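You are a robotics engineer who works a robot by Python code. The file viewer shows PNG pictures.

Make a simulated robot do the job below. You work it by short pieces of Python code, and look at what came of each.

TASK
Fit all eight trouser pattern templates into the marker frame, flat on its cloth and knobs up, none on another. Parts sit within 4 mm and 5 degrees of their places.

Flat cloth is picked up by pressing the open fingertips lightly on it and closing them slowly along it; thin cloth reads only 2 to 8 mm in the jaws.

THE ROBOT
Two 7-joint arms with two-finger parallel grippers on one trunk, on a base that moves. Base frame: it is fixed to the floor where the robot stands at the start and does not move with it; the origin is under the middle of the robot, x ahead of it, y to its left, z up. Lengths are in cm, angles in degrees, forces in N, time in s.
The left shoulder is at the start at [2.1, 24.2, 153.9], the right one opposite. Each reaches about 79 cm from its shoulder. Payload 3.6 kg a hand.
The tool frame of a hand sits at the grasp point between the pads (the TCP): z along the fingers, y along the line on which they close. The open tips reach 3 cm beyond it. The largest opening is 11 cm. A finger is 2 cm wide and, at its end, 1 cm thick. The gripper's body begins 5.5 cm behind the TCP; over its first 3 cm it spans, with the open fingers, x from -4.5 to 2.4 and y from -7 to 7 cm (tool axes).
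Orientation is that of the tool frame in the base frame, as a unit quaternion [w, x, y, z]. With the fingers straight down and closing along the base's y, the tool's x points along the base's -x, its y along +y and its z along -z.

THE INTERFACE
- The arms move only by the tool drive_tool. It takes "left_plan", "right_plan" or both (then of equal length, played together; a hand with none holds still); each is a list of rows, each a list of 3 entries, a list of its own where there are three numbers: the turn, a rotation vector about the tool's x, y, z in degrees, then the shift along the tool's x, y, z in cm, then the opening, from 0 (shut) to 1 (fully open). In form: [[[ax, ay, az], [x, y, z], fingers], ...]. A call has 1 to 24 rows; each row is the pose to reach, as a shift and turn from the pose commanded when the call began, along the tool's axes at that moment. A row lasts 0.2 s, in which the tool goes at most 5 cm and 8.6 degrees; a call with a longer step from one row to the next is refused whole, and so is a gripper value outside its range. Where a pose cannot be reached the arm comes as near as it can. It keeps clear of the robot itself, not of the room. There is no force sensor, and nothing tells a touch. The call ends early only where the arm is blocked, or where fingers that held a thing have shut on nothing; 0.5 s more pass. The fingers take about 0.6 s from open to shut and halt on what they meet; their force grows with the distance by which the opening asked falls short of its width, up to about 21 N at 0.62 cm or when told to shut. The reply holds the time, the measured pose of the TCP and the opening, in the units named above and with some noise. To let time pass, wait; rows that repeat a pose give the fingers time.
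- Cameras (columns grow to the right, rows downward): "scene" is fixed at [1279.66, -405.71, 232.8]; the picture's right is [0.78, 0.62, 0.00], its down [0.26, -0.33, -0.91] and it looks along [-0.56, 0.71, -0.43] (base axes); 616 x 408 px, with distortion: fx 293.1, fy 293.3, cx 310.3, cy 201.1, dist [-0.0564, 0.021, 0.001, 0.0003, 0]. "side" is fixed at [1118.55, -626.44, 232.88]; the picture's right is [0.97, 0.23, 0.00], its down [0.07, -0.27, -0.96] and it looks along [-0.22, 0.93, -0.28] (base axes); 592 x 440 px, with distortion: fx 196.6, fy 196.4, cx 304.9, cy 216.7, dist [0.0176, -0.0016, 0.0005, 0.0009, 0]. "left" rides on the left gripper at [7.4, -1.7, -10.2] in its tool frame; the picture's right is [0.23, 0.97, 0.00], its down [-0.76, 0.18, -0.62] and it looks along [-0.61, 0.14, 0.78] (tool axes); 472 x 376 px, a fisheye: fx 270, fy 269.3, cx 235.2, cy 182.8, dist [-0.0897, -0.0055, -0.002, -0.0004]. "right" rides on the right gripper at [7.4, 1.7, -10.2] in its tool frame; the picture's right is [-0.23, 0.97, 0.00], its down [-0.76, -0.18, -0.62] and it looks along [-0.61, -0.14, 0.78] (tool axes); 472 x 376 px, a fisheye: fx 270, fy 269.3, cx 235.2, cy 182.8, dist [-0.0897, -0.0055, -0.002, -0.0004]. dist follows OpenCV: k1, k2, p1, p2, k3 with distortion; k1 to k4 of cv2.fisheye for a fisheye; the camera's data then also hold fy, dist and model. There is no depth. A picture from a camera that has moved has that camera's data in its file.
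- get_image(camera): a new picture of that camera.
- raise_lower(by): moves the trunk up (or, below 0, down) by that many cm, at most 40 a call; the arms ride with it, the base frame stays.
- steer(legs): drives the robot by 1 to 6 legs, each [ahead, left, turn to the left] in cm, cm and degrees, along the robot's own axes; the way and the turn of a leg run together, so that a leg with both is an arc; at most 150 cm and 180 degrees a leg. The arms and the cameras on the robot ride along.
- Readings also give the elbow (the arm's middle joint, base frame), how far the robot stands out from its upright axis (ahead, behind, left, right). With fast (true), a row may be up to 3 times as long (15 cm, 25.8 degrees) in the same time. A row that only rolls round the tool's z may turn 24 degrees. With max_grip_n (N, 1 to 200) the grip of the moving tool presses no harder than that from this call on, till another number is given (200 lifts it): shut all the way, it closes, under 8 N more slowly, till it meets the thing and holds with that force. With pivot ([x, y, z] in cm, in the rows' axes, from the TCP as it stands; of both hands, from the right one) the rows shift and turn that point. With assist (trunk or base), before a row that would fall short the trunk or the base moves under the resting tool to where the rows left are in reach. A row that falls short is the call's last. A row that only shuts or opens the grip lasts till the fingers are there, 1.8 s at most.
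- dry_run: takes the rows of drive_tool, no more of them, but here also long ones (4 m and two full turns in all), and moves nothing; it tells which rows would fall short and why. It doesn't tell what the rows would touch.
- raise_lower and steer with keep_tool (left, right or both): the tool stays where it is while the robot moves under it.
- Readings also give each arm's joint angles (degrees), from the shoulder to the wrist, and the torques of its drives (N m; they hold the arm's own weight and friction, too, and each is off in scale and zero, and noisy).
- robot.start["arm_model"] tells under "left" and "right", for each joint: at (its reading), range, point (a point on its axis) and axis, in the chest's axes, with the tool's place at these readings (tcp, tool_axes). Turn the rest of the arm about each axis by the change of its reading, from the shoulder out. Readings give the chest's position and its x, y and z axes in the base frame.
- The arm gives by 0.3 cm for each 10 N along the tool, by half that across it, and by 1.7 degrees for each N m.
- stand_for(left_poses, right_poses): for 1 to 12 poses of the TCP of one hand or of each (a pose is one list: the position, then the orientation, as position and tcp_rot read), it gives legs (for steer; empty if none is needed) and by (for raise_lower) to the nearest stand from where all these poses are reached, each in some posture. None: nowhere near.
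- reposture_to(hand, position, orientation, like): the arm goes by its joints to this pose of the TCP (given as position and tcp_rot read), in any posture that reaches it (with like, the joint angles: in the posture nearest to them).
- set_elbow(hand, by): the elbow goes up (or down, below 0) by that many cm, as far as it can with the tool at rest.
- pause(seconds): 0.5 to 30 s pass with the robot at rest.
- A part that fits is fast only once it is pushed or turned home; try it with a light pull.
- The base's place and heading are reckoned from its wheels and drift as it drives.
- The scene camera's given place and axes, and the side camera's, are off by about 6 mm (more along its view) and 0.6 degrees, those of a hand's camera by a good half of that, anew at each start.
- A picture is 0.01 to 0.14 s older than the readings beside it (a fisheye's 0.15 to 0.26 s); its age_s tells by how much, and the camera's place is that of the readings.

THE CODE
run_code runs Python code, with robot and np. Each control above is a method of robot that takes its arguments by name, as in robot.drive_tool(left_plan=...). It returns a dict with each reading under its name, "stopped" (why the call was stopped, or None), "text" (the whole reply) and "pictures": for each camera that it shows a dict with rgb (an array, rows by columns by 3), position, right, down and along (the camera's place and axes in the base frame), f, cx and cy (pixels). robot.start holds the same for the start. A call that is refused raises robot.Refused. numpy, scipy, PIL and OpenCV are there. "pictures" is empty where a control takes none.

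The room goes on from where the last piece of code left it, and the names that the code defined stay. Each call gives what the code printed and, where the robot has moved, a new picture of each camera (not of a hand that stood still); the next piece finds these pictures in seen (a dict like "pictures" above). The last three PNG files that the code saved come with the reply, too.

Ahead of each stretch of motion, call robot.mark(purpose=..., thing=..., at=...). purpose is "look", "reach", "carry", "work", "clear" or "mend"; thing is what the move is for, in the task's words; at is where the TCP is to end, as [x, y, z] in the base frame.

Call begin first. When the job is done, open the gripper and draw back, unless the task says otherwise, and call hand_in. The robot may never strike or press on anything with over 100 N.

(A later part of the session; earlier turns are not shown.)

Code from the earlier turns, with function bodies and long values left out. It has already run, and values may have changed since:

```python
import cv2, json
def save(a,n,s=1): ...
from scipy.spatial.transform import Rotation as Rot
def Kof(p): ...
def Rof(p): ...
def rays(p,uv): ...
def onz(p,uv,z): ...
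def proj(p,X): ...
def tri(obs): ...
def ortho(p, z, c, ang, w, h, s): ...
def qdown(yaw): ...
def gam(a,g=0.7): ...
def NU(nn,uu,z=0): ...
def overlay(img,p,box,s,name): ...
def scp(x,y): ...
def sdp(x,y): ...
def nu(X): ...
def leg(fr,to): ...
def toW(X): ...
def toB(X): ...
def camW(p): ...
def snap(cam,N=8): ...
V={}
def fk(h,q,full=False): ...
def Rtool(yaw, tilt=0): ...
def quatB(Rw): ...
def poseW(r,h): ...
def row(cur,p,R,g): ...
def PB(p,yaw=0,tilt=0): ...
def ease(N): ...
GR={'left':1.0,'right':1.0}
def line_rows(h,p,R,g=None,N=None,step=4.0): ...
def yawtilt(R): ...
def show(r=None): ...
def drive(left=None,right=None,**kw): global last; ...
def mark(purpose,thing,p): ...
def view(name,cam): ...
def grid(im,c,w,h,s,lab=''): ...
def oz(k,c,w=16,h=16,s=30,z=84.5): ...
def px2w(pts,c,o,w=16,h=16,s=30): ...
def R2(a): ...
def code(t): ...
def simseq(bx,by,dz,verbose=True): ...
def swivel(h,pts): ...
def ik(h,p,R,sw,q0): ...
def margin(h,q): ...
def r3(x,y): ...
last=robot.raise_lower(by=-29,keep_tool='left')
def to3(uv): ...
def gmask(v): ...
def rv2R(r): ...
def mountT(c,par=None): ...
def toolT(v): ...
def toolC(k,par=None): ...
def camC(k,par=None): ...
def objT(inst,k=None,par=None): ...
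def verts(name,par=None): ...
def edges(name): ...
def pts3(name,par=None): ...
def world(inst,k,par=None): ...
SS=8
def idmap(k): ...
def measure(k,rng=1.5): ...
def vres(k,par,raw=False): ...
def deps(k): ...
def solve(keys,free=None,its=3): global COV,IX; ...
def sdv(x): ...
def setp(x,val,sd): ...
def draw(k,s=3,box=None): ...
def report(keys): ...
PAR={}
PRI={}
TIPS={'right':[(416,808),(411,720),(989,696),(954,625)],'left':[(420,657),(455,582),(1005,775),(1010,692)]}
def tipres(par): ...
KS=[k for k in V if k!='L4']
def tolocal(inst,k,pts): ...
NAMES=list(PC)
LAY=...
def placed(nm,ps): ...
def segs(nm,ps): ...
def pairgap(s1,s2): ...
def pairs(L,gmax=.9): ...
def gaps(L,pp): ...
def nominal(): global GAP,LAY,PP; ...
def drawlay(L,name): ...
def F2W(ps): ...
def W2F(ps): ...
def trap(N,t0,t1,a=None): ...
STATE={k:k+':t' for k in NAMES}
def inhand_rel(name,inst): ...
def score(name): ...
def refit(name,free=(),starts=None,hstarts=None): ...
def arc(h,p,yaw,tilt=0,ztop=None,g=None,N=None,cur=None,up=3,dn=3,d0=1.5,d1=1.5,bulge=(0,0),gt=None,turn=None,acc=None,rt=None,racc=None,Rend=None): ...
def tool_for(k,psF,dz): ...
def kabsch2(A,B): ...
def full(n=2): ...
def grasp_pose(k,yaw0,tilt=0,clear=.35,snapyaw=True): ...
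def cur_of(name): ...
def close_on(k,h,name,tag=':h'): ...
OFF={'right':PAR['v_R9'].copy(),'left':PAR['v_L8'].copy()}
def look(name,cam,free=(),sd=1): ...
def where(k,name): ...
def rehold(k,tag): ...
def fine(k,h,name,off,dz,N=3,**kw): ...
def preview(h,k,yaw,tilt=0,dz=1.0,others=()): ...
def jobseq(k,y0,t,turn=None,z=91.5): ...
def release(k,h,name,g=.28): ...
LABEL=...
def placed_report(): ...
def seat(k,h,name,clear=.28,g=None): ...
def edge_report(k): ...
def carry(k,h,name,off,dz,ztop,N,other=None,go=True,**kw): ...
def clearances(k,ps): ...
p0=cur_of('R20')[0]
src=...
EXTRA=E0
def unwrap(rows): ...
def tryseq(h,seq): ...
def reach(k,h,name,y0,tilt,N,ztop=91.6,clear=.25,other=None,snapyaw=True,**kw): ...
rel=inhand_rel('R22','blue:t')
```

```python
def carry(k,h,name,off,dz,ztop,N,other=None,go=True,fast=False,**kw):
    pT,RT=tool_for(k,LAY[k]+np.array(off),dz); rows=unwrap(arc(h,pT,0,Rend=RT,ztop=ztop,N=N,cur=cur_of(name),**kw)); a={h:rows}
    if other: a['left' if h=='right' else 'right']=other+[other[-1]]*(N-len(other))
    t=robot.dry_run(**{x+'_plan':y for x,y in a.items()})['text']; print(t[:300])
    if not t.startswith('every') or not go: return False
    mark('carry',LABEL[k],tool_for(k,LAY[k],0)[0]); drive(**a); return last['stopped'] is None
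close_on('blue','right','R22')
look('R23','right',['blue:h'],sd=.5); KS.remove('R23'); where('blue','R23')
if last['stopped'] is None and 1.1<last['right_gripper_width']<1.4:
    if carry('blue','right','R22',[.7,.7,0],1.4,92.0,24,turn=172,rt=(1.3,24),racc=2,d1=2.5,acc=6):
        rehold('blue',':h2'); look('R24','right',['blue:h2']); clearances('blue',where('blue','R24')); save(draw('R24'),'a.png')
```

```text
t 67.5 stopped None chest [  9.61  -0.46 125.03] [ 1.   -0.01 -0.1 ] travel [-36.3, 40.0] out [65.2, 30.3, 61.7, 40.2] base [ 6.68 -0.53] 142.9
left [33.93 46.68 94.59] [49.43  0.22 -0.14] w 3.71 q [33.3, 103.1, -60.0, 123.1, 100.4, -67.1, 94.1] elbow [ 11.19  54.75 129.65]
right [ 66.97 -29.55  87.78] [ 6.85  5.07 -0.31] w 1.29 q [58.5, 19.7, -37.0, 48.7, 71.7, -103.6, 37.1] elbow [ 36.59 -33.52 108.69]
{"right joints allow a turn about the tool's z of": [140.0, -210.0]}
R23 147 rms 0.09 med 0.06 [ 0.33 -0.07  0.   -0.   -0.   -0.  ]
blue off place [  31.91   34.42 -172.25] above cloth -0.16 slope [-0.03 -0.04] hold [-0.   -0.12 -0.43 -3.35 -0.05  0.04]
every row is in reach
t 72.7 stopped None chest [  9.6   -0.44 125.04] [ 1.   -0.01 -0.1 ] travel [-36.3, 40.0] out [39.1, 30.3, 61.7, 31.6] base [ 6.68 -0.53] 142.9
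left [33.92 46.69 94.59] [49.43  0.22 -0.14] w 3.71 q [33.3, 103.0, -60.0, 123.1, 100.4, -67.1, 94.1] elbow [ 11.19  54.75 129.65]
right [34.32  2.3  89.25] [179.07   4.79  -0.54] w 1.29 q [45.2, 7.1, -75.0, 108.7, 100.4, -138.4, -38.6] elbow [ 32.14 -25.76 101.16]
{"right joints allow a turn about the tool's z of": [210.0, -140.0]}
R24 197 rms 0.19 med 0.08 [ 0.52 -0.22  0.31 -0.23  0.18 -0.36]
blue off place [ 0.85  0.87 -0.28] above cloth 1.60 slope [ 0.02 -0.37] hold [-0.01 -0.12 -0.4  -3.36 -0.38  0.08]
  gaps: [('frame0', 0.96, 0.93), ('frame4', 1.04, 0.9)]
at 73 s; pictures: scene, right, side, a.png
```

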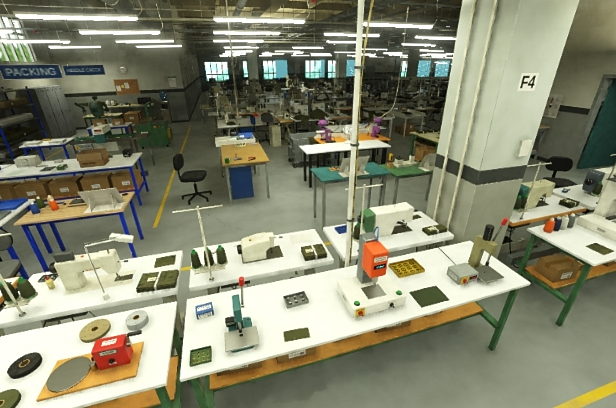

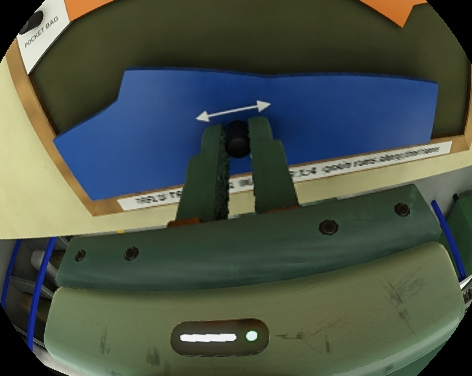

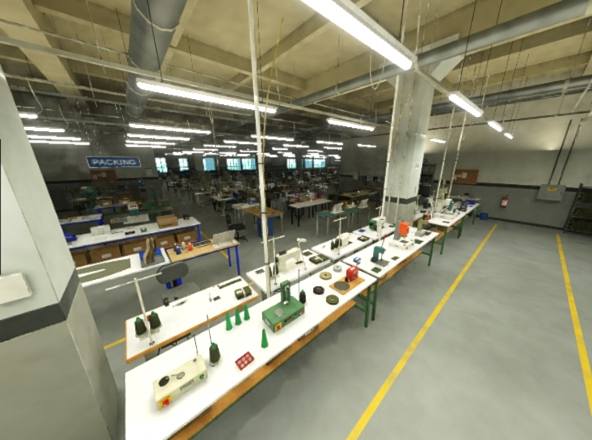

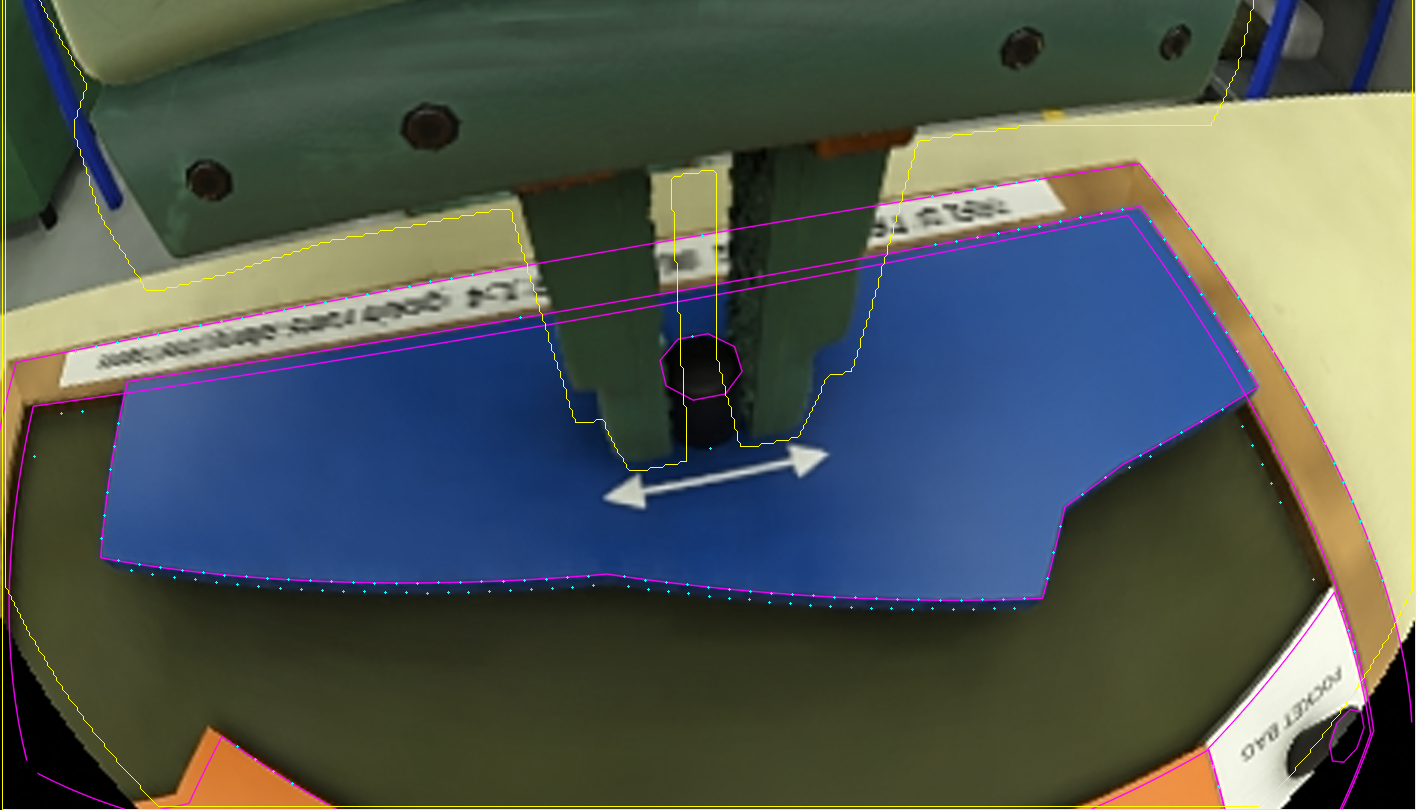

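```python
src=src.replace("                tg=q[-1]-q[0]\n","                tg=q[-1]-q[0]\n                if inst=='frame' and a==5 and .075<t[3]<.925: continue\n")
E0=EXTRA; exec(src); EXTRA=E0
def refit(name,free=(),wide=False):
    fr=['v_'+name]+['p_'+x for x in free]; x0={x:PAR[x].copy() for x in fr}; res=[]
    st=[(0,0,0)]+[(.3*np.cos(a),.3*np.sin(a),0) for a in np.arange(6)*np.pi/3]+[(0,0,.2),(0,0,-.2)]
    if wide: st+=[(.6*np.cos(a),.6*np.sin(a),0) for a in np.arange(10)*np.pi/5]
    for d in st:
        for x in fr: PAR[x]=x0[x].copy()
        PAR[fr[0]][:3]+=d
        for rng in (3.0,2.0,1.4):
            measure(name,rng); solve([name],free=fr,its=4)
        res.append((score(name),{x:PAR[x].copy() for x in fr}))
    res.sort(key=lambda x:-x[0]); PAR.update(res[0][1]); print('scores',[int(x[0]) for x in res])
    for rng in (1.4,1.1,1.1):
        measure(name,rng); solve([name],free=fr,its=3)
    report([name])
PAR['v_R24']=PRI['v_R24'][0].copy(); refit('R24',['blue:h2'],wide=True); OFF['right']=PAR['v_R24'].copy()
clearances('blue',where('blue','R24')); save(draw('R24'),'a.png')
```

```text
scores [122, 121, 121, 118, 118, 117, 117, 116, 116, 116, 116, 113, 109, 107, 101, 100, 99, 98, 97]
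R24 186 rms 0.17 med 0.09 [ 0.63 -0.16  0.21 -0.09 -0.03 -0.64]
blue off place [ 0.78  0.99 -0.56] above cloth 1.51 slope [-0.12 -0.15] hold [-0.01 -0.12 -0.4  -3.35 -0.37  0.08]
  gaps: [('frame0', 0.91, 0.85), ('frame4', 1.23, 0.95)]
at 73 s; pictures: a.png
```

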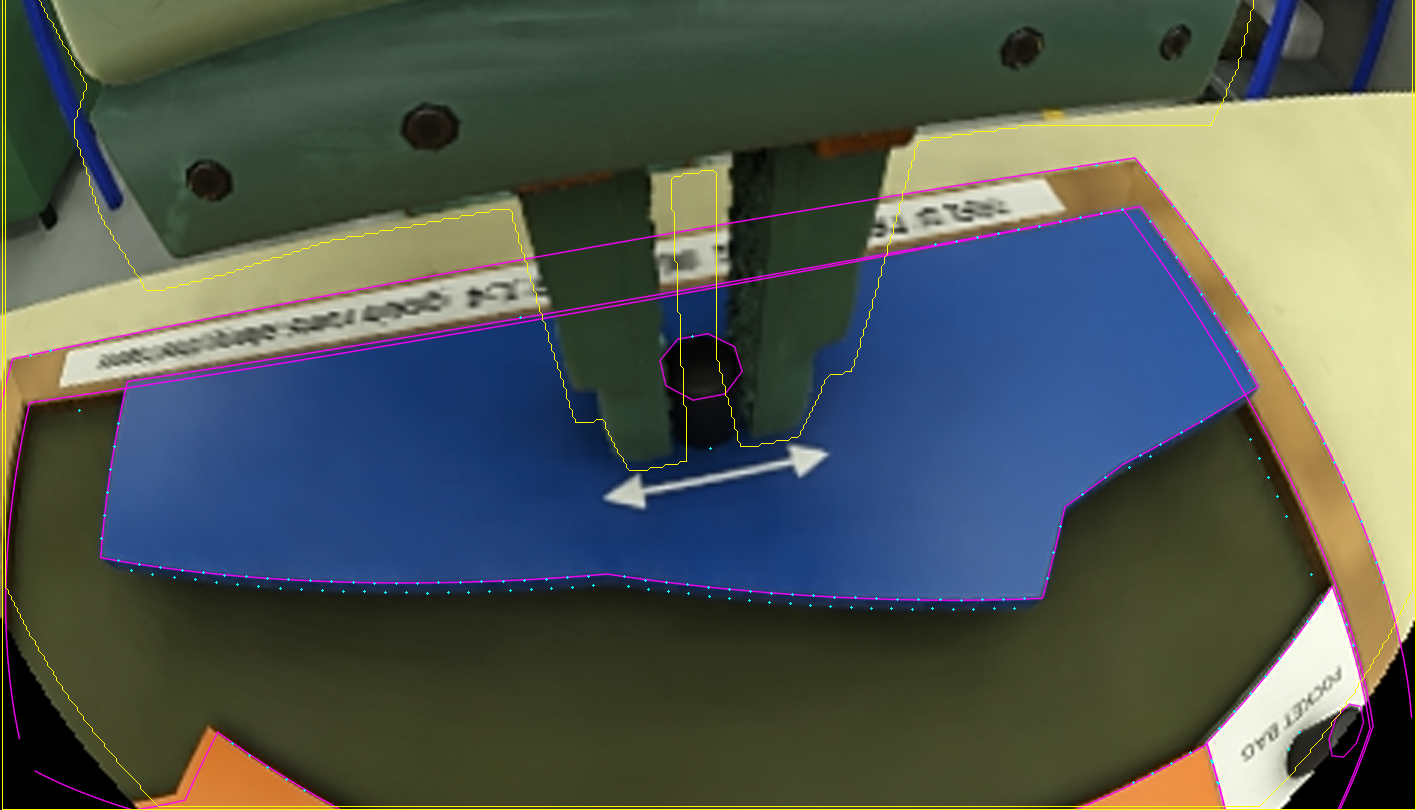

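```python
def reseat(k,tag):
    o=STATE[k]; STATE[k]=k+tag; setp('p_'+k+tag,PAR['p_'+o],np.array([.15,.1,.3]))
reseat('orange',':f2'); PAR['p_orange:f2']=F2W(LAY['orange']+[-.03,.13,0]); V['R24']['inst']=list(STATE.values())
refit('R24',['blue:h2','orange:f2']); placed_report()
clearances('blue',where('blue','R24')); save(draw('R24'),'a.png')
save(np.hstack([draw('R24',7,(0,0,120,110)),draw('R24',7,(340,0,450,110))]),'b.png')
```

```text
scores [122, 122, 122, 122, 121, 121, 121, 121, 120]
R24 193 rms 0.29 med 0.11 [ 0.69 -0.22  0.28 -0.19  0.13 -0.42]
   white [-0.03  0.13 -0.29]
   orange [-0.21  0.27  0.44]
blue off place [ 0.76  1.03 -0.15] above cloth 1.60 slope [ 0.37 -2.78] hold [-0.09 -0.13 -0.21 -3.33 -2.84 -0.31]
  gaps: [('frame0', 0.86, 0.84), ('frame4', 1.17, 1.09)]
at 73 s; pictures: a.png, b.png
```

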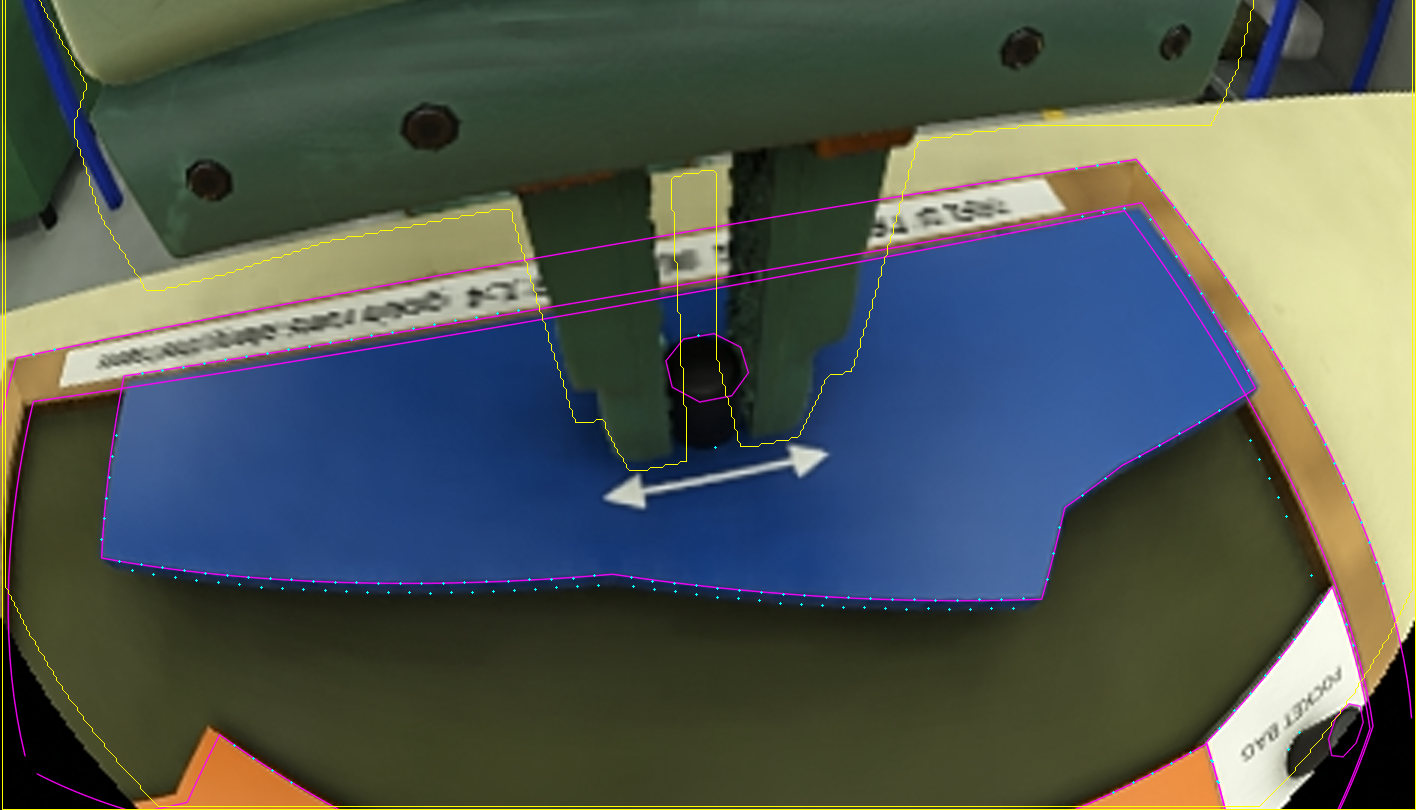

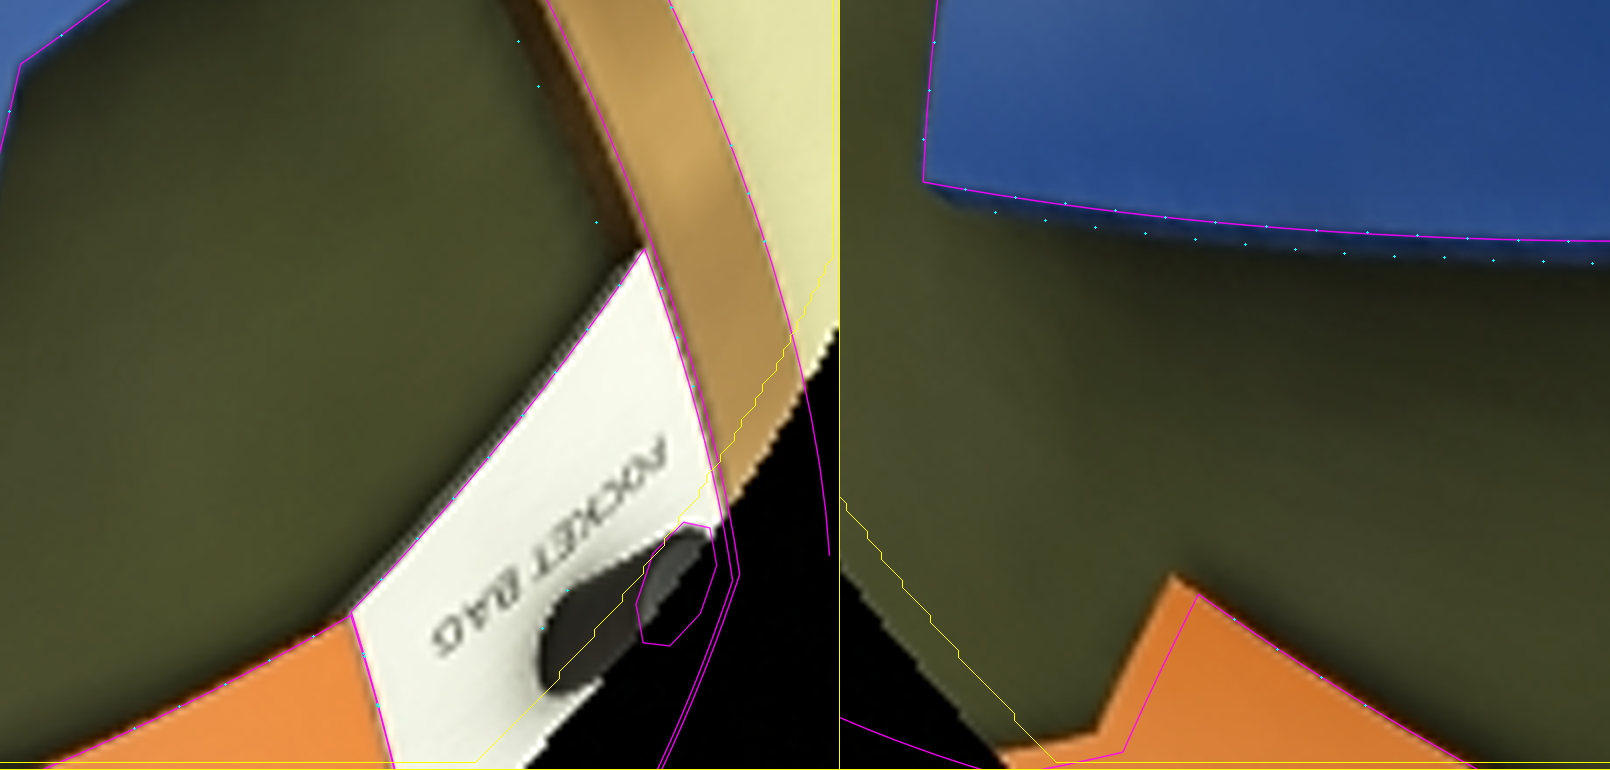

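```python
def coarse(k,Rg=7):
    v=V[k]; M,ID,Wd,c=idmap(k); gm=gmask(v); img=v['rgb'].astype(np.float32); M1=M[SS//2::SS,SS//2::SS]; ob={}
    if 'xmask' in v: gm=gm|v['xmask']
    for inst in ['frame']+v['inst']:
        nm=inst.split(':')[0]; X=Wd[inst]; m=len(verts(nm)); own=0 if inst=='frame' else ID[inst]
        reg=cv2.erode(((M1==own)&(gm==0)).astype(np.uint8),np.ones((5,5),np.uint8))>0
        if reg.sum()<20: continue
        med=np.array([215,215,160.]) if inst=='frame' else np.median(img[reg],0); med=med/np.linalg.norm(med)
        for a,b in edges(nm):
            if inst=='frame' and a<5: continue
            tt=np.linspace(0,1,60); uv=proj(c,X[a]+tt[:,None]*(X[b]-X[a])); dl=np.linalg.norm(np.diff(uv,axis=0),axis=1)
            vis=(np.abs(uv-[235,183])<[260,210]).all(1); dl[~(vis[1:]&vis[:-1])]=1e-6; L=np.r_[0,np.cumsum(dl)]
            if L[-1]<8: continue
            for t in np.interp(np.linspace(4,L[-1]-4,max(1,int(L[-1]/6))),L,tt):
                Xt=X[a]+t*(X[b]-X[a]); e=(X[b]-X[a])/np.linalg.norm(X[b]-X[a]); o=np.cross(e,X[a]-X[a+m])
                q,q1,q2,qb=proj(c,[Xt,Xt+.05*e,Xt+.1*o,Xt+X[a+m]-X[a]]); tg=(q1-q)/np.linalg.norm(q1-q); nn=np.array([tg[1],-tg[0]])
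                if (q2-q)@nn<0: nn=-nn
                aa,bb=a,b
                if inst=='frame':
                    if (qb-q)@nn>0: q=qb; aa,bb=a+m,b+m
                    nn=-nn
                s=np.arange(-Rg-2,Rg+.1,.5); Pn=q+s[:,None]*nn
                if Pn.min()<0 or Pn[:,0].max()>471 or Pn[:,1].max()>375: continue
                ii=Pn.round().astype(int)
                if gm[ii[:,1],ii[:,0]].any() or (M1[ii[:,1],ii[:,0]][s<-1]!=own).any(): continue
                Y=cv2.remap(img,Pn[None,:,0].astype(np.float32),Pn[None,:,1].astype(np.float32),cv2.INTER_LINEAR)[0]; ref=Y[:3].mean(0)
                if ref@med/np.linalg.norm(ref)<.993: continue
                d=np.linalg.norm(Y-ref,axis=1); d[(Y.sum(1)>ref.sum())&(Y@ref/np.linalg.norm(Y+1e-3,axis=1)/np.linalg.norm(ref)>.995)]=0
                thr=max(14,min(.25*np.linalg.norm(ref),.5*d.max())); j=np.argmax(d>thr)
                if j<3: continue
                s0=s[j-1]+.5*(thr-d[j-1])/(d[j]-d[j-1])
                ob.setdefault(inst,[]).append((aa,bb,t,*(q+s0*nn),*nn,.12*Rg))
    v['obs']={i:np.array(x) for i,x in ob.items()}
def refit(name,free=()):
    fr=['v_'+name]+['p_'+x for x in free]
    for Rg in (10,7,4,2.5):
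        coarse(name,Rg); solve([name],free=fr,its=4)
    e=vres(name,PAR,True); print('coarse',len(e),'within .7px: %.2f'%np.mean(np.abs(e)<.7))
    for rng in (1.25,1.1,1.1):
        measure(name,rng); solve([name],free=fr,its=3)
    report([name])
PAR['p_blue:h2']=PAR['p_blue:h'].copy(); PAR['v_R24']=PRI['v_R24'][0].copy(); PAR['p_orange:f2']=PAR['p_orange:f'].copy()
refit('R24',['blue:h2','orange:f2']); placed_report(); OFF['right']=PAR['v_R24'].copy()
clearances('blue',where('blue','R24')); save(draw('R24'),'a.png')
```

```text
coarse 223 within .7px: 0.98
R24 186 rms 0.15 med 0.07 [ 0.7  -0.2   0.28 -0.2   0.16 -0.4 ]
   white [-0.03  0.13 -0.29]
   orange [0.14 0.13 0.04]
blue off place [ 0.83  1.05 -0.32] above cloth 1.57 slope [-0.01 -0.35] hold [-0.01 -0.12 -0.4  -3.36 -0.37  0.08]
  gaps: [('frame0', 0.94, 0.9), ('frame4', 1.23, 1.07)]
at 73 s; pictures: a.png
```

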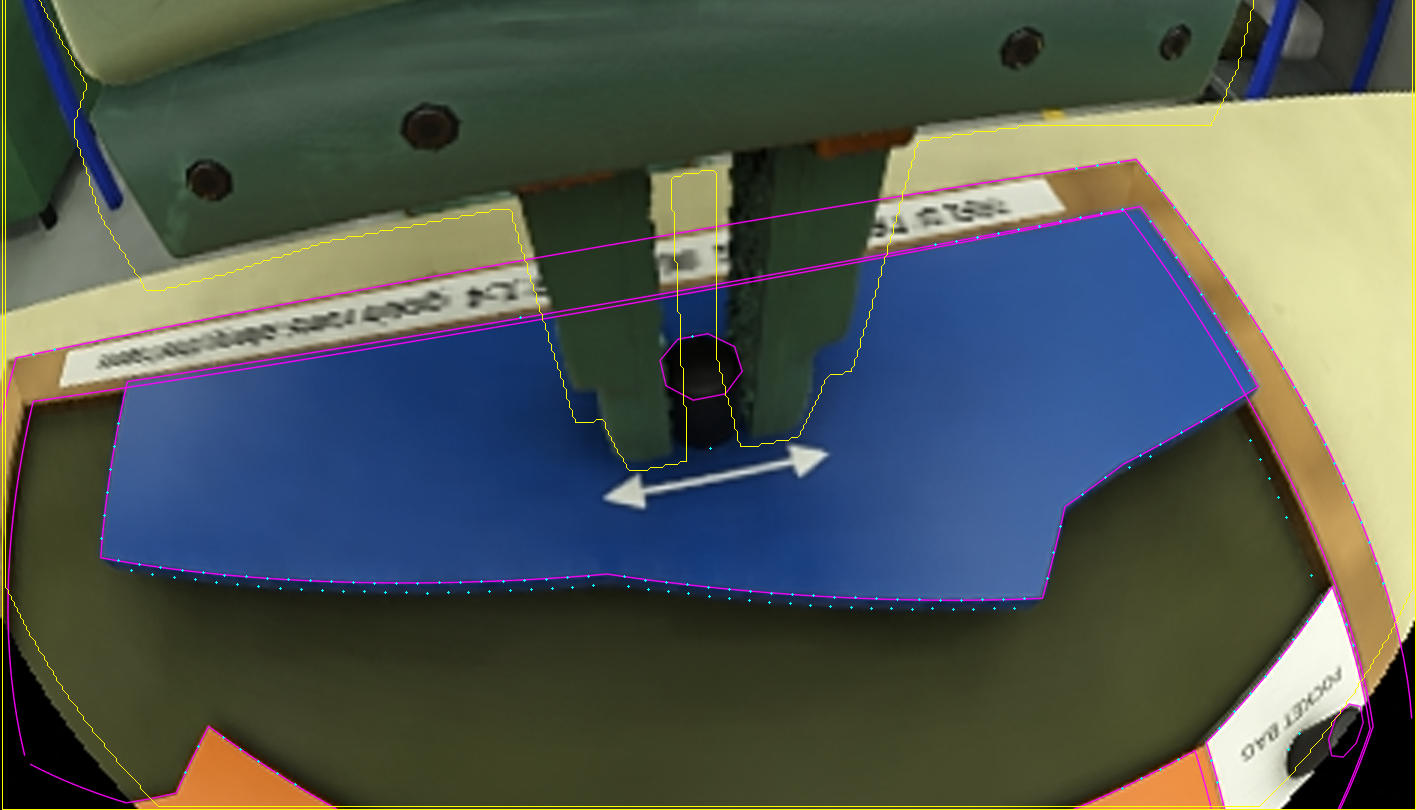

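```python
STATE['orange']='orange:f'; V['R24']['inst']=list(STATE.values())
PAR['p_blue:h2']=PAR['p_blue:h'].copy(); PAR['v_R24']=PRI['v_R24'][0].copy()
refit('R24',['blue:h2']); placed_report(); OFF['right']=PAR['v_R24'].copy()
clearances('blue',where('blue','R24')); save(draw('R24'),'a.png')
```

```text
coarse 224 within .7px: 0.98
R24 186 rms 0.18 med 0.09 [ 0.63 -0.16  0.21 -0.09 -0.03 -0.64]
   white [-0.03  0.13 -0.29]
   orange [-0.2   0.16  0.04]
blue off place [ 0.78  0.99 -0.56] above cloth 1.51 slope [-0.13 -0.15] hold [-0.01 -0.12 -0.4  -3.36 -0.36  0.09]
  gaps: [('frame0', 0.91, 0.85), ('frame4', 1.23, 0.95)]
at 73 s; pictures: a.png
```

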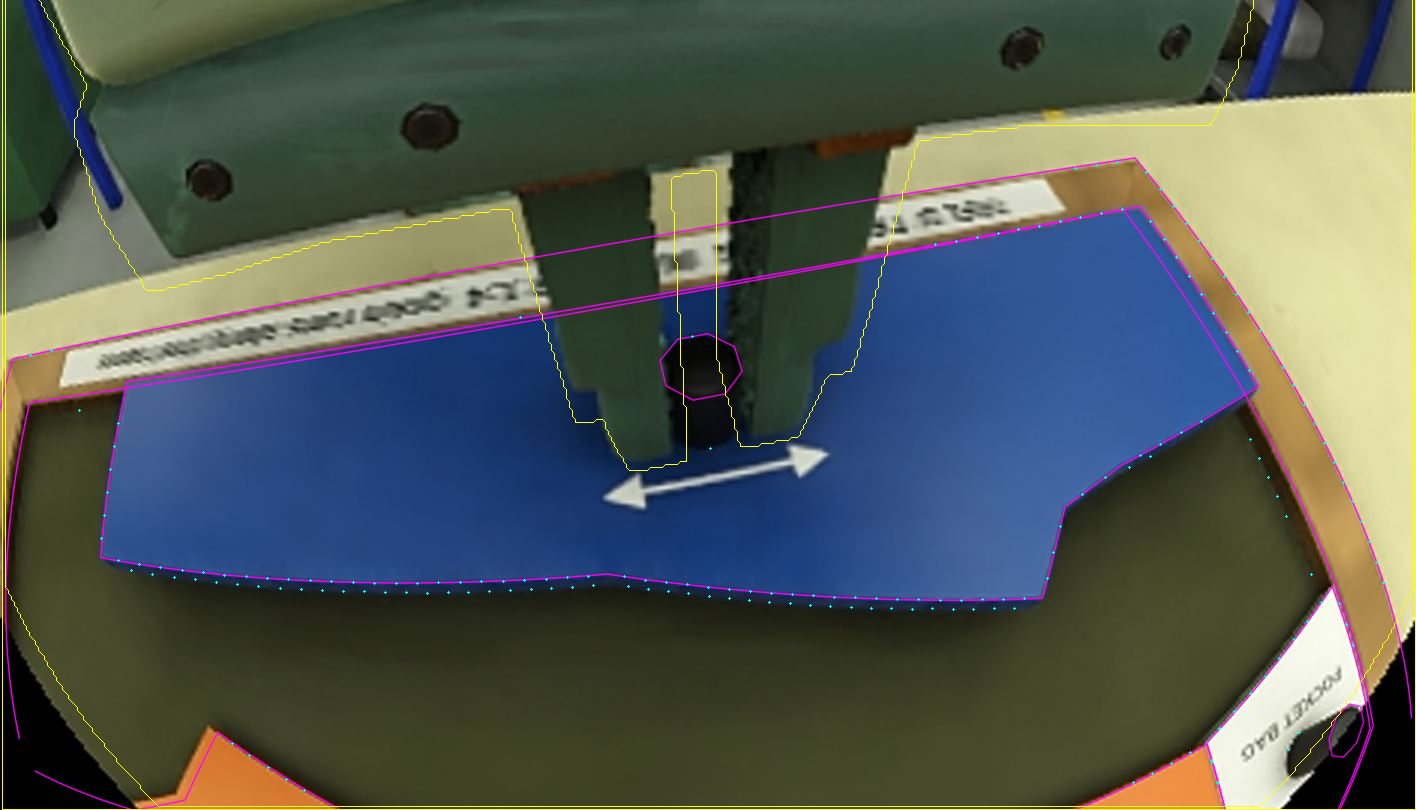

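```python
q=snap('right'); print(q['age_s'],V['R24']['age_s'],q['position']-V['R24']['position'])
d=np.abs(q['rgb'].astype(float)-V['R24']['rgb']); print(d.mean(),d.max())
d2=np.abs(last['pictures']['right']['rgb'].astype(float)-q['rgb']); print(d2.mean(),d2.max(),last['pictures']['right']['age_s'])
save(np.clip(np.hstack([d,d2])*6,0,255).astype(np.uint8),'a.png',1.5)
sv=PRI['v_R24']; PRI['v_R24']=(sv[0],sv[1]*10)
PAR['v_R24']=np.array([.5,-.1,0,0,0,-.3]); refit('R24',['blue:h2']); print(sdv('v_R24')); clearances('blue',where('blue','R24')); save(draw('R24'),'b.png')
save(ortho(camC('R24'),84.8,(37,0),-1.3,42,24,35),'c.png')
```

```text
0.183 0.183 [0. 0. 0.]
4.066425501863205 13.0
Traceback (most recent call last):
  File "code55", line 4, in <module>
    d2=np.abs(last['pictures']['right']['rgb'].astype(float)-q['rgb']); print(d2.mean(),d2.max(),last['pictures']['right']['age_s'])
              ~~~~~~~~~~~~~~~~^^^^^^^^^
KeyError: 'right'
at 73 s; pictures: none, as the robot has not moved
```

```python
sv=PRI['v_R24']; PRI['v_R24']=(sv[0],sv[1]*10)
PAR['v_R24']=np.array([.5,-.1,0,0,0,-.3]); refit('R24',['blue:h2']); print(sdv('v_R24')); clearances('blue',where('blue','R24')); save(draw('R24'),'b.png')
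save(ortho(camC('R24'),84.8,(37,0),-1.3,42,24,35),'c.png')
```

```text
coarse 222 within .7px: 0.99
R24 186 rms 0.18 med 0.08 [ 0.63 -0.16  0.21 -0.09 -0.07 -0.67]
[0.01 0.02 0.01 0.03 0.07 0.04]
blue off place [ 0.78  0.99 -0.59] above cloth 1.50 slope [-0.13 -0.13] hold [-0.01 -0.12 -0.4  -3.35 -0.37  0.09]
  gaps: [('frame0', 0.9, 0.84), ('frame4', 1.23, 0.95)]
at 73 s; pictures: b.png, c.png
```

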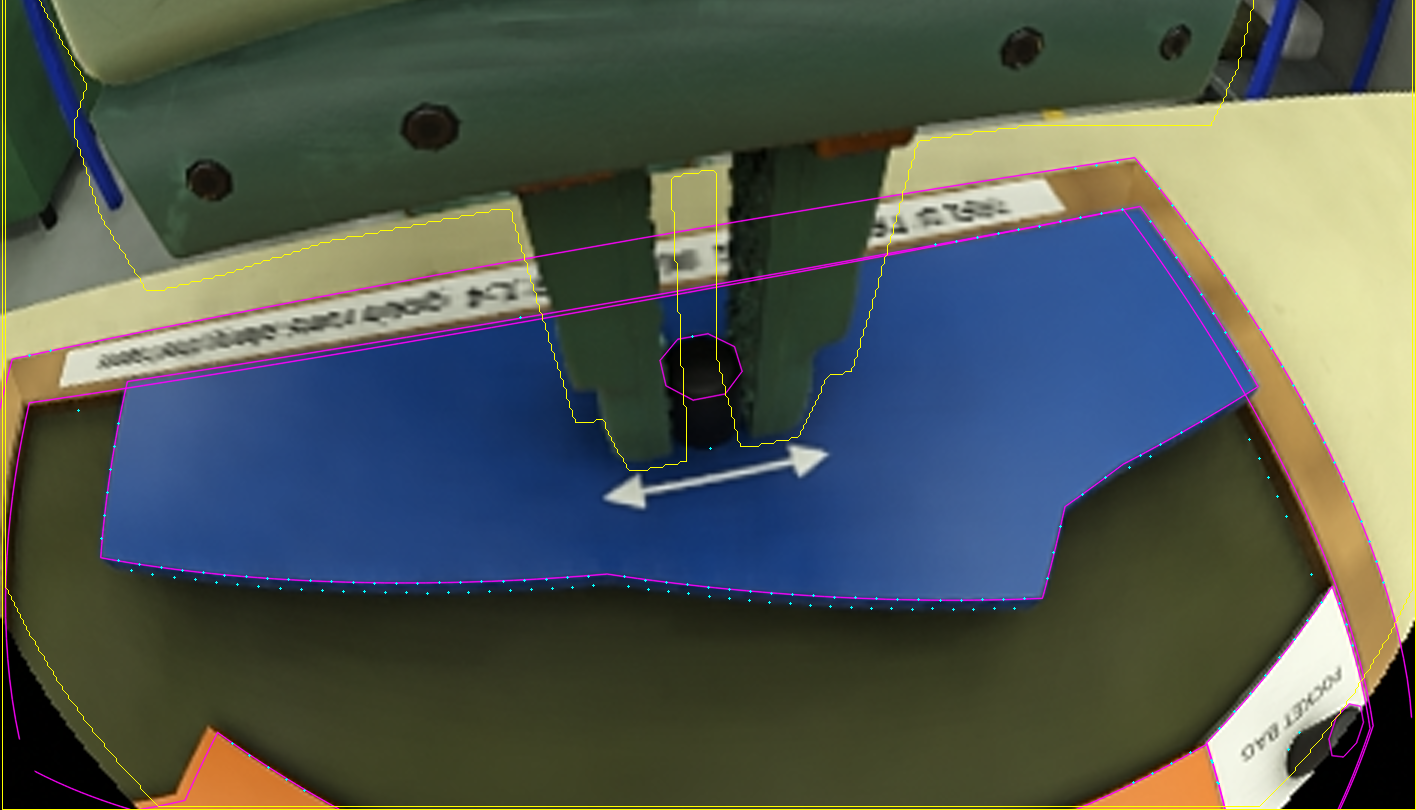

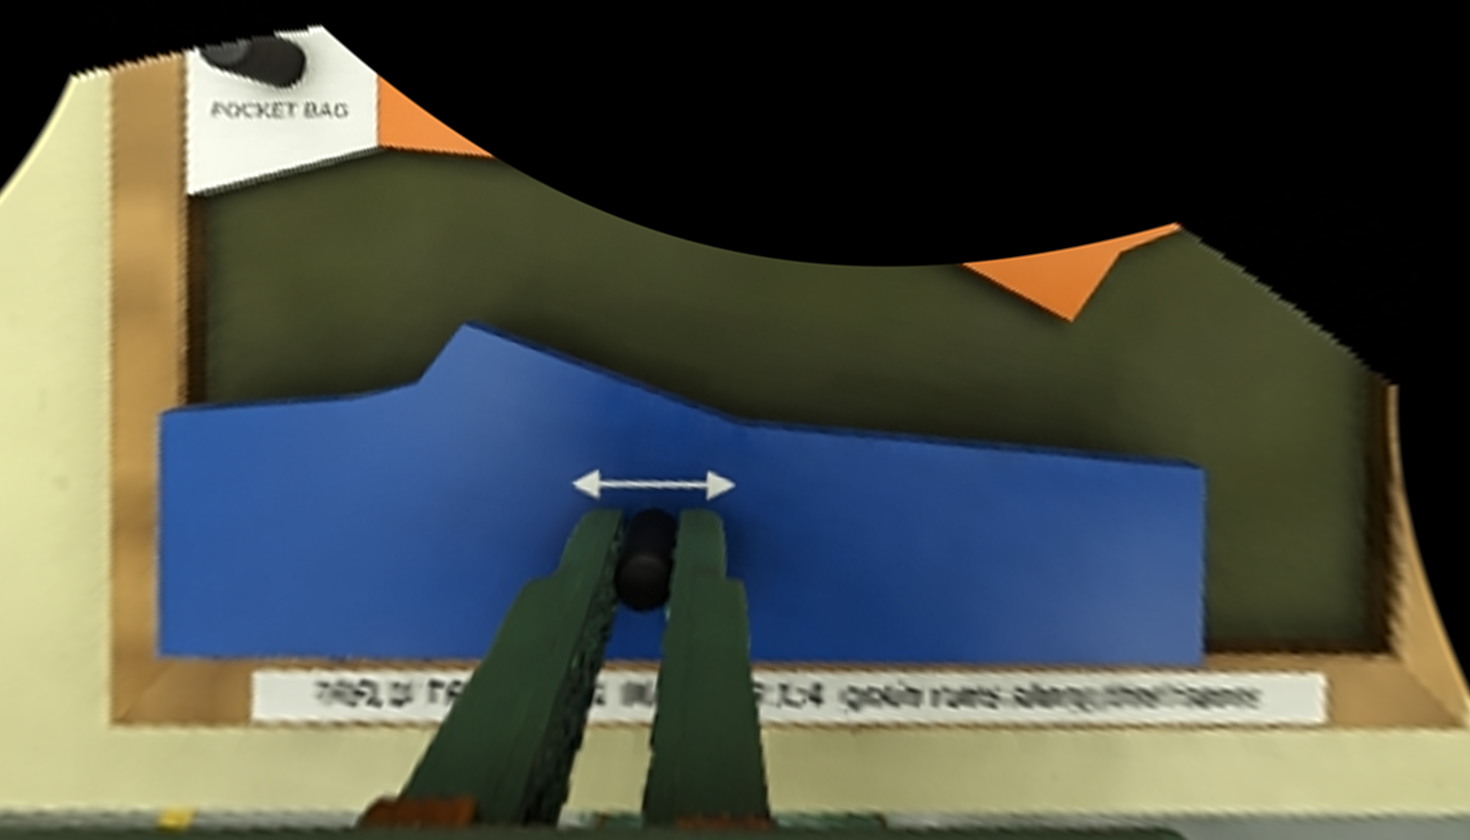

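```python
PRI['v_R24']=(sv[0],sv[1]*3); KS.remove('R24')
def soft(N):
    t=np.arange(1,N+1)/N; return 1-(1-t)**4*(1+4*t)
def fine(k,h,name,off,dz,N=5,cur=None,**kw):
    pT,RT=tool_for(k,LAY[k]+np.array(off),dz); c=cur or cur_of(name); rv=Rot.from_matrix(c[1].T@RT).as_rotvec()
    print('move',pT-c[0],np.degrees(rv))
    drive(**{h:[row(c,c[0]+(pT-c[0])*s,c[1]@Rot.from_rotvec(rv*s).as_matrix(),GR[h]) for s in soft(N)]},**kw)
keep=PAR['v_R24'].copy(); PAR['v_R24']=np.array([.45,-.13,.02,-.05,0,-.2]); c=cur_of('R24'); OFF['right']=PAR['v_R24'].copy(); PAR['v_R24']=keep
fine('blue','right','R24',[.35,.35,0],.2,cur=c)
look('R25','right',['blue:h2']); clearances('blue',where('blue','R25')); save(draw('R25'),'a.png')
```

```text
move [-0.44  0.42 -1.12] [-0.13 -0.13 -0.14]
t 73.7 stopped None chest [  9.59  -0.43 125.04] [ 1.   -0.01 -0.1 ] travel [-36.3, 40.0] out [38.7, 30.3, 61.7, 31.3] base [ 6.68 -0.53] 142.9
left [33.92 46.69 94.59] [49.43  0.22 -0.14] w 3.71 q [33.3, 103.0, -60.0, 123.1, 100.4, -67.1, 94.1] elbow [ 11.19  54.75 129.65]
right [33.7   2.7  88.39] [179.4    4.86  -0.41] w 1.29 q [43.4, 6.5, -75.2, 107.6, 97.5, -137.4, -40.4] elbow [ 31.2  -25.49 100.61]
{"right joints allow a turn about the tool's z of": [210.0, -140.0]}
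coarse 213 within .7px: 0.98
R25 167 rms 0.19 med 0.07 [ 0.66  0.03  0.08 -0.08 -0.17 -0.3 ]
blue off place [0.4  0.53 0.3 ] above cloth 0.31 slope [-0.17 -0.23] hold [-0.01 -0.12 -0.42 -3.35 -0.48  0.1 ]
  gaps: [('frame0', 0.48, 0.52), ('frame4', 0.57, 0.7)]
at 74 s; pictures: scene, right, side, a.png
```

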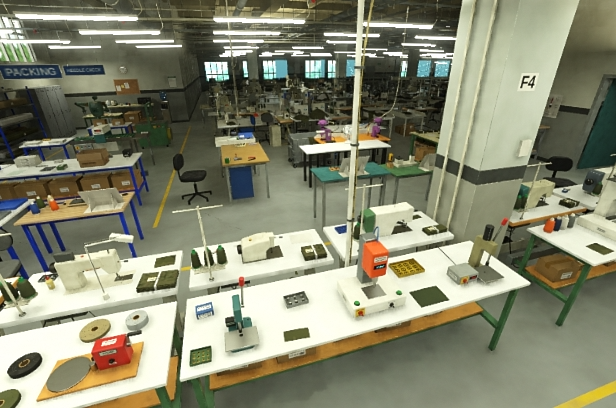

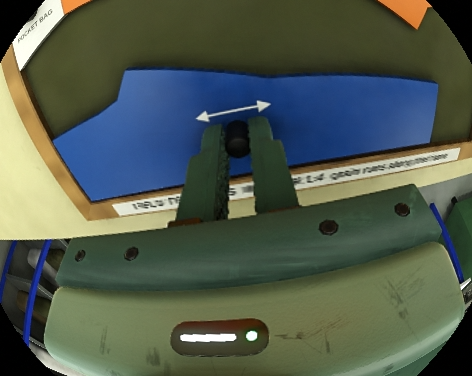

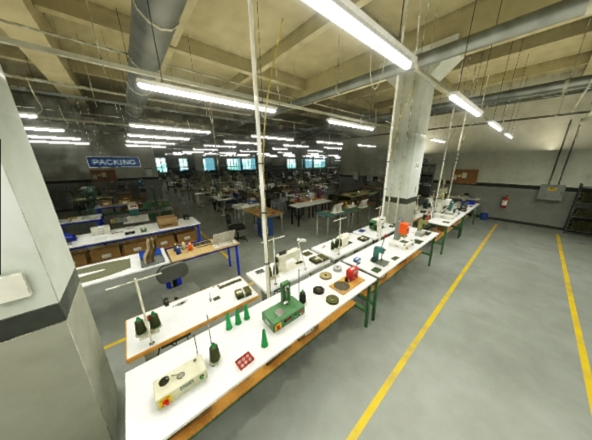

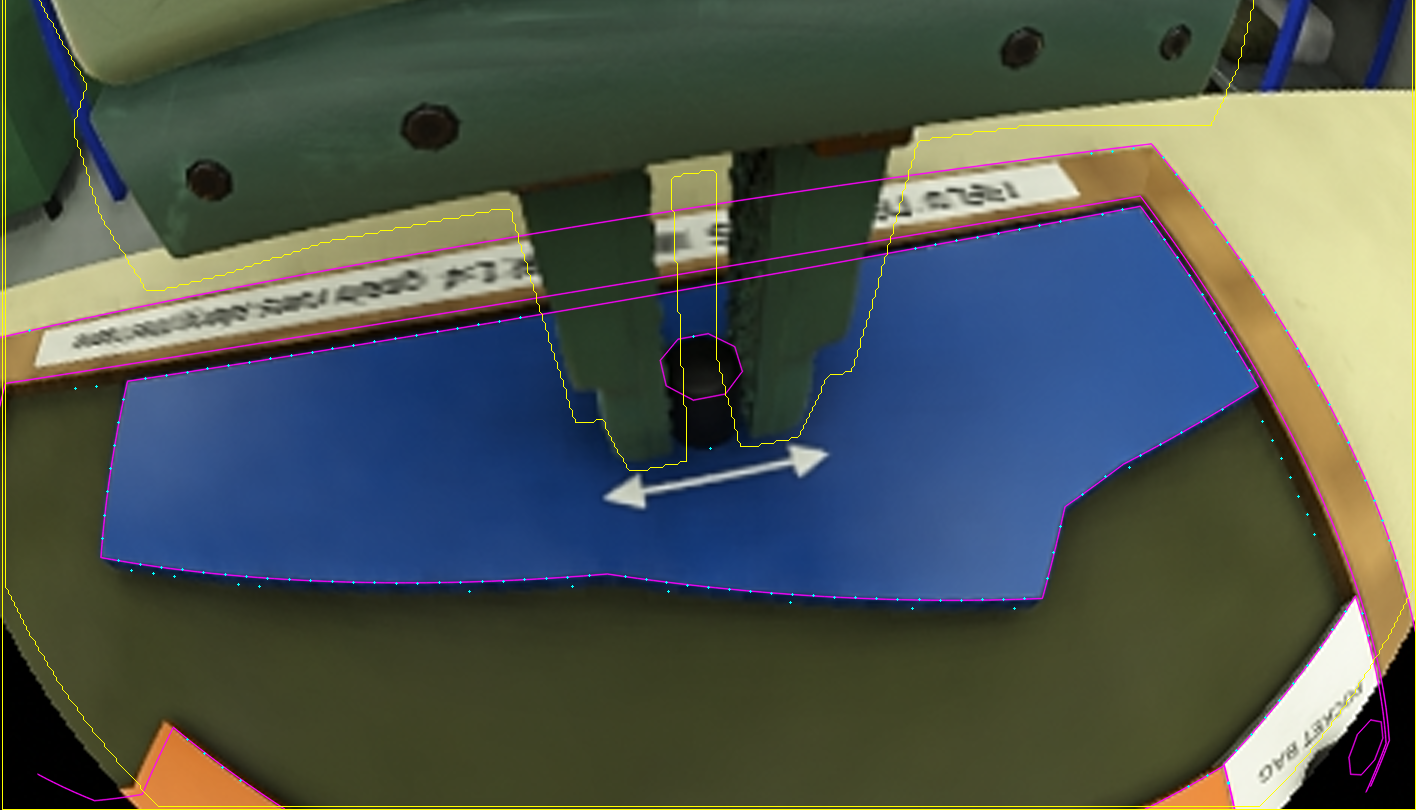

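```python
import copy
PAR0={k:v.copy() for k,v in PAR.items()}
src=src.replace("q['right'],q['down'],q['along']=(R@Rm).T; return q","q['right'],q['down'],q['along']=(R@Rm).T; return intr(q,par)").replace("d={'z','m_'+V[k]['cam'],'v_'+k}","d={'z','m_'+V[k]['cam'],'i_'+V[k]['cam'],'v_'+k}")
E0=EXTRA; exec(src); EXTRA=E0
def intr(q,par=None):
    d=(par or PAR)['i_'+q['cam']]; q['f']=270+d[0]; q['fy']=269.3+d[0]+d[1]; q['cx']=235.2+d[2]; q['cy']=182.8+d[3]; q['dist']=np.array([-0.0897,-0.0055,-0.002,-0.0004])+[d[4]/100,d[5]/100,0,0]; return q
def tipres(par):
    e=[]
    for c in TIPS:
        q=dict(V['R4']); q['cam']=c; intr(q,par); Rm,pm=mountT(c,par); q['position']=pm; q['right'],q['down'],q['along']=Rm.T; a,b,z=par['tip']
        e.append((proj(q,[[x,y,z] for y in(b,-b) for x in(a,-a)])-[r3(*t) for t in TIPS[c]]).ravel()/.8)
    return np.concatenate(e)
EXTRA[0]=(tipres,['tip','m_left','m_right','i_left','i_right'])
for c in('left','right'): setp('i_'+c,np.zeros(6),np.array([3,1,3,3,1,.5]))
def tipc(par): return np.concatenate([(proj(camC(k,par),world('orange:f',k,par)[3])[0]-r3(x,y+318))/.05 for k,x,y in(('R24',209,726),('R25',165,720))])
KS.append('R24')
def tot(): 
    return round(sum(np.log1p((vres(k,PAR)/2)**2).sum()*4 for k in KS)),sum(len(vres(k,PAR)) for k in KS)
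print(tot())
full(3); print(tot(),PAR['i_right'],sdv('i_right'),PAR['i_left'],tipc(PAR)*.05); placed_report()
PAR1={k:v.copy() for k,v in PAR.items()}
EXTRA.append((tipc,['z','m_right','i_right','v_R24','v_R25','s_orange','p_orange:f']))
full(4); EXTRA.pop(); full(2); print(tot(),PAR['i_right'],PAR['i_left'],tipc(PAR)*.05); report(KS); save(draw('R24'),'a.png')
```

```text
(479, 3416)
z [83.81  0.55  1.04  0.37  1.76  0.66]
frame [34.18 20.23  2.05  1.98  1.97]
p_frame [ 40.37  -1.43 -91.26]
m_left [-0.15  0.22  0.6   0.41  0.23  0.23]
m_right [-0.36 -0.27 -0.05 -0.09 -0.09 -0.32]
tip [0.92 5.56 2.87]
(416, 3413) [ 0.56 -0.68  0.16  0.07 -0.23  0.09] [0.56 0.32 0.23 0.15 0.24 0.15] [-0.65 -0.1   0.26  1.1  -0.14  0.27] [-1.65 -1.48 -1.56 -1.64]
   white [-0.02  0.08 -0.36]
   orange [-0.19  0.12  0.03]
z [83.81  0.55  1.04  0.38  1.76  0.66]
frame [34.19 20.13  2.06  1.97  1.97]
p_frame [ 40.42  -1.45 -91.28]
m_left [-0.17  0.22  0.62  0.39  0.21  0.2 ]
m_right [-0.34 -0.27 -0.04 -0.07 -0.11 -0.31]
tip [0.92 5.56 2.89]
z [83.81  0.55  1.04  0.38  1.76  0.66]
frame [34.19 20.12  2.06  1.97  1.97]
p_frame [ 40.42  -1.45 -91.28]
m_left [-0.17  0.22  0.61  0.39  0.21  0.21]
m_right [-0.35 -0.27 -0.04 -0.09 -0.09 -0.32]
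tip [0.92 5.56 2.88]
(443, 3426) [ 0.73 -0.51  0.11 -0.04 -0.23  0.07] [-0.58  0.35  0.35  1.53 -0.35  0.41] [ 0.35 -0.09  0.25 -0.16]
L0 153 rms 0.33 med 0.17 [ 0.24  0.04  0.02  0.09 -0.03 -0.1 ]
R0 60 rms 0.22 med 0.11 [-0.09  0.06  0.05  0.11  0.03  0.01]
L1 146 rms 0.27 med 0.13 [-0.13  0.04 -0.08 -0.02  0.03  0.06]
R1 139 rms 0.19 med 0.10 [ 0.   -0.14  0.03 -0.05 -0.01  0.05]
L2 124 rms 0.27 med 0.15 [-0.14  0.03  0.03 -0.05  0.02 -0.04]
R2 161 rms 0.17 med 0.11 [-0.21 -0.01  0.11  0.05 -0.04 -0.05]
R3 101 rms 0.17 med 0.08 [ 0.03  0.33 -0.03  0.58 -0.58 -0.65]
R4 97 rms 0.11 med 0.05 [ 0.11 -0.05 -0.   -0.13 -0.02 -0.09]
R5 78 rms 0.22 med 0.07 [ 0.12  0.01  0.21 -0.04  0.11  0.2 ]
R7 52 rms 0.20 med 0.06 [ 0.2  -0.04 -0.09 -0.09  0.16 -0.14]
R8 198 rms 0.12 med 0.08 [ 0.33 -0.03  0.1  -0.08  0.08 -0.1 ]
L8 121 rms 0.17 med 0.05 [ 0.35  0.22 -0.15 -0.04 -0.1   0.11]
R9 194 rms 0.17 med 0.06 [ 0.36 -0.09  0.01 -0.16  0.06 -0.07]
R14 200 rms 0.18 med 0.07 [ 0.41  0.03 -0.1  -0.02  0.06  0.04]
R15 183 rms 0.07 med 0.04 [ 0.47 -0.18  0.1   0.09  0.04 -0.2 ]
R16 187 rms 0.08 med 0.05 [ 0.46 -0.2  -0.05 -0.09 -0.08 -0.11]
R18 263 rms 0.11 med 0.05 [ 0.37 -0.13  0.12  0.09 -0.03  0.43]
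R19 225 rms 0.11 med 0.04 [ 0.2  -0.1  -0.16  0.19 -0.11  0.34]
R21 232 rms 0.11 med 0.04 [ 0.25 -0.16 -0.14  0.04 -0.02 -0.13]
R22 153 rms 0.10 med 0.07 [ 0.35 -0.1   0.01  0.01 -0.03  0.07]
R25 172 rms 0.13 med 0.05 [ 0.6   0.11 -0.05  0.06 -0.03 -0.22]
R24 187 rms 0.13 med 0.06 [ 0.58 -0.07  0.06  0.05  0.08 -0.63]
at 74 s; pictures: a.png
```

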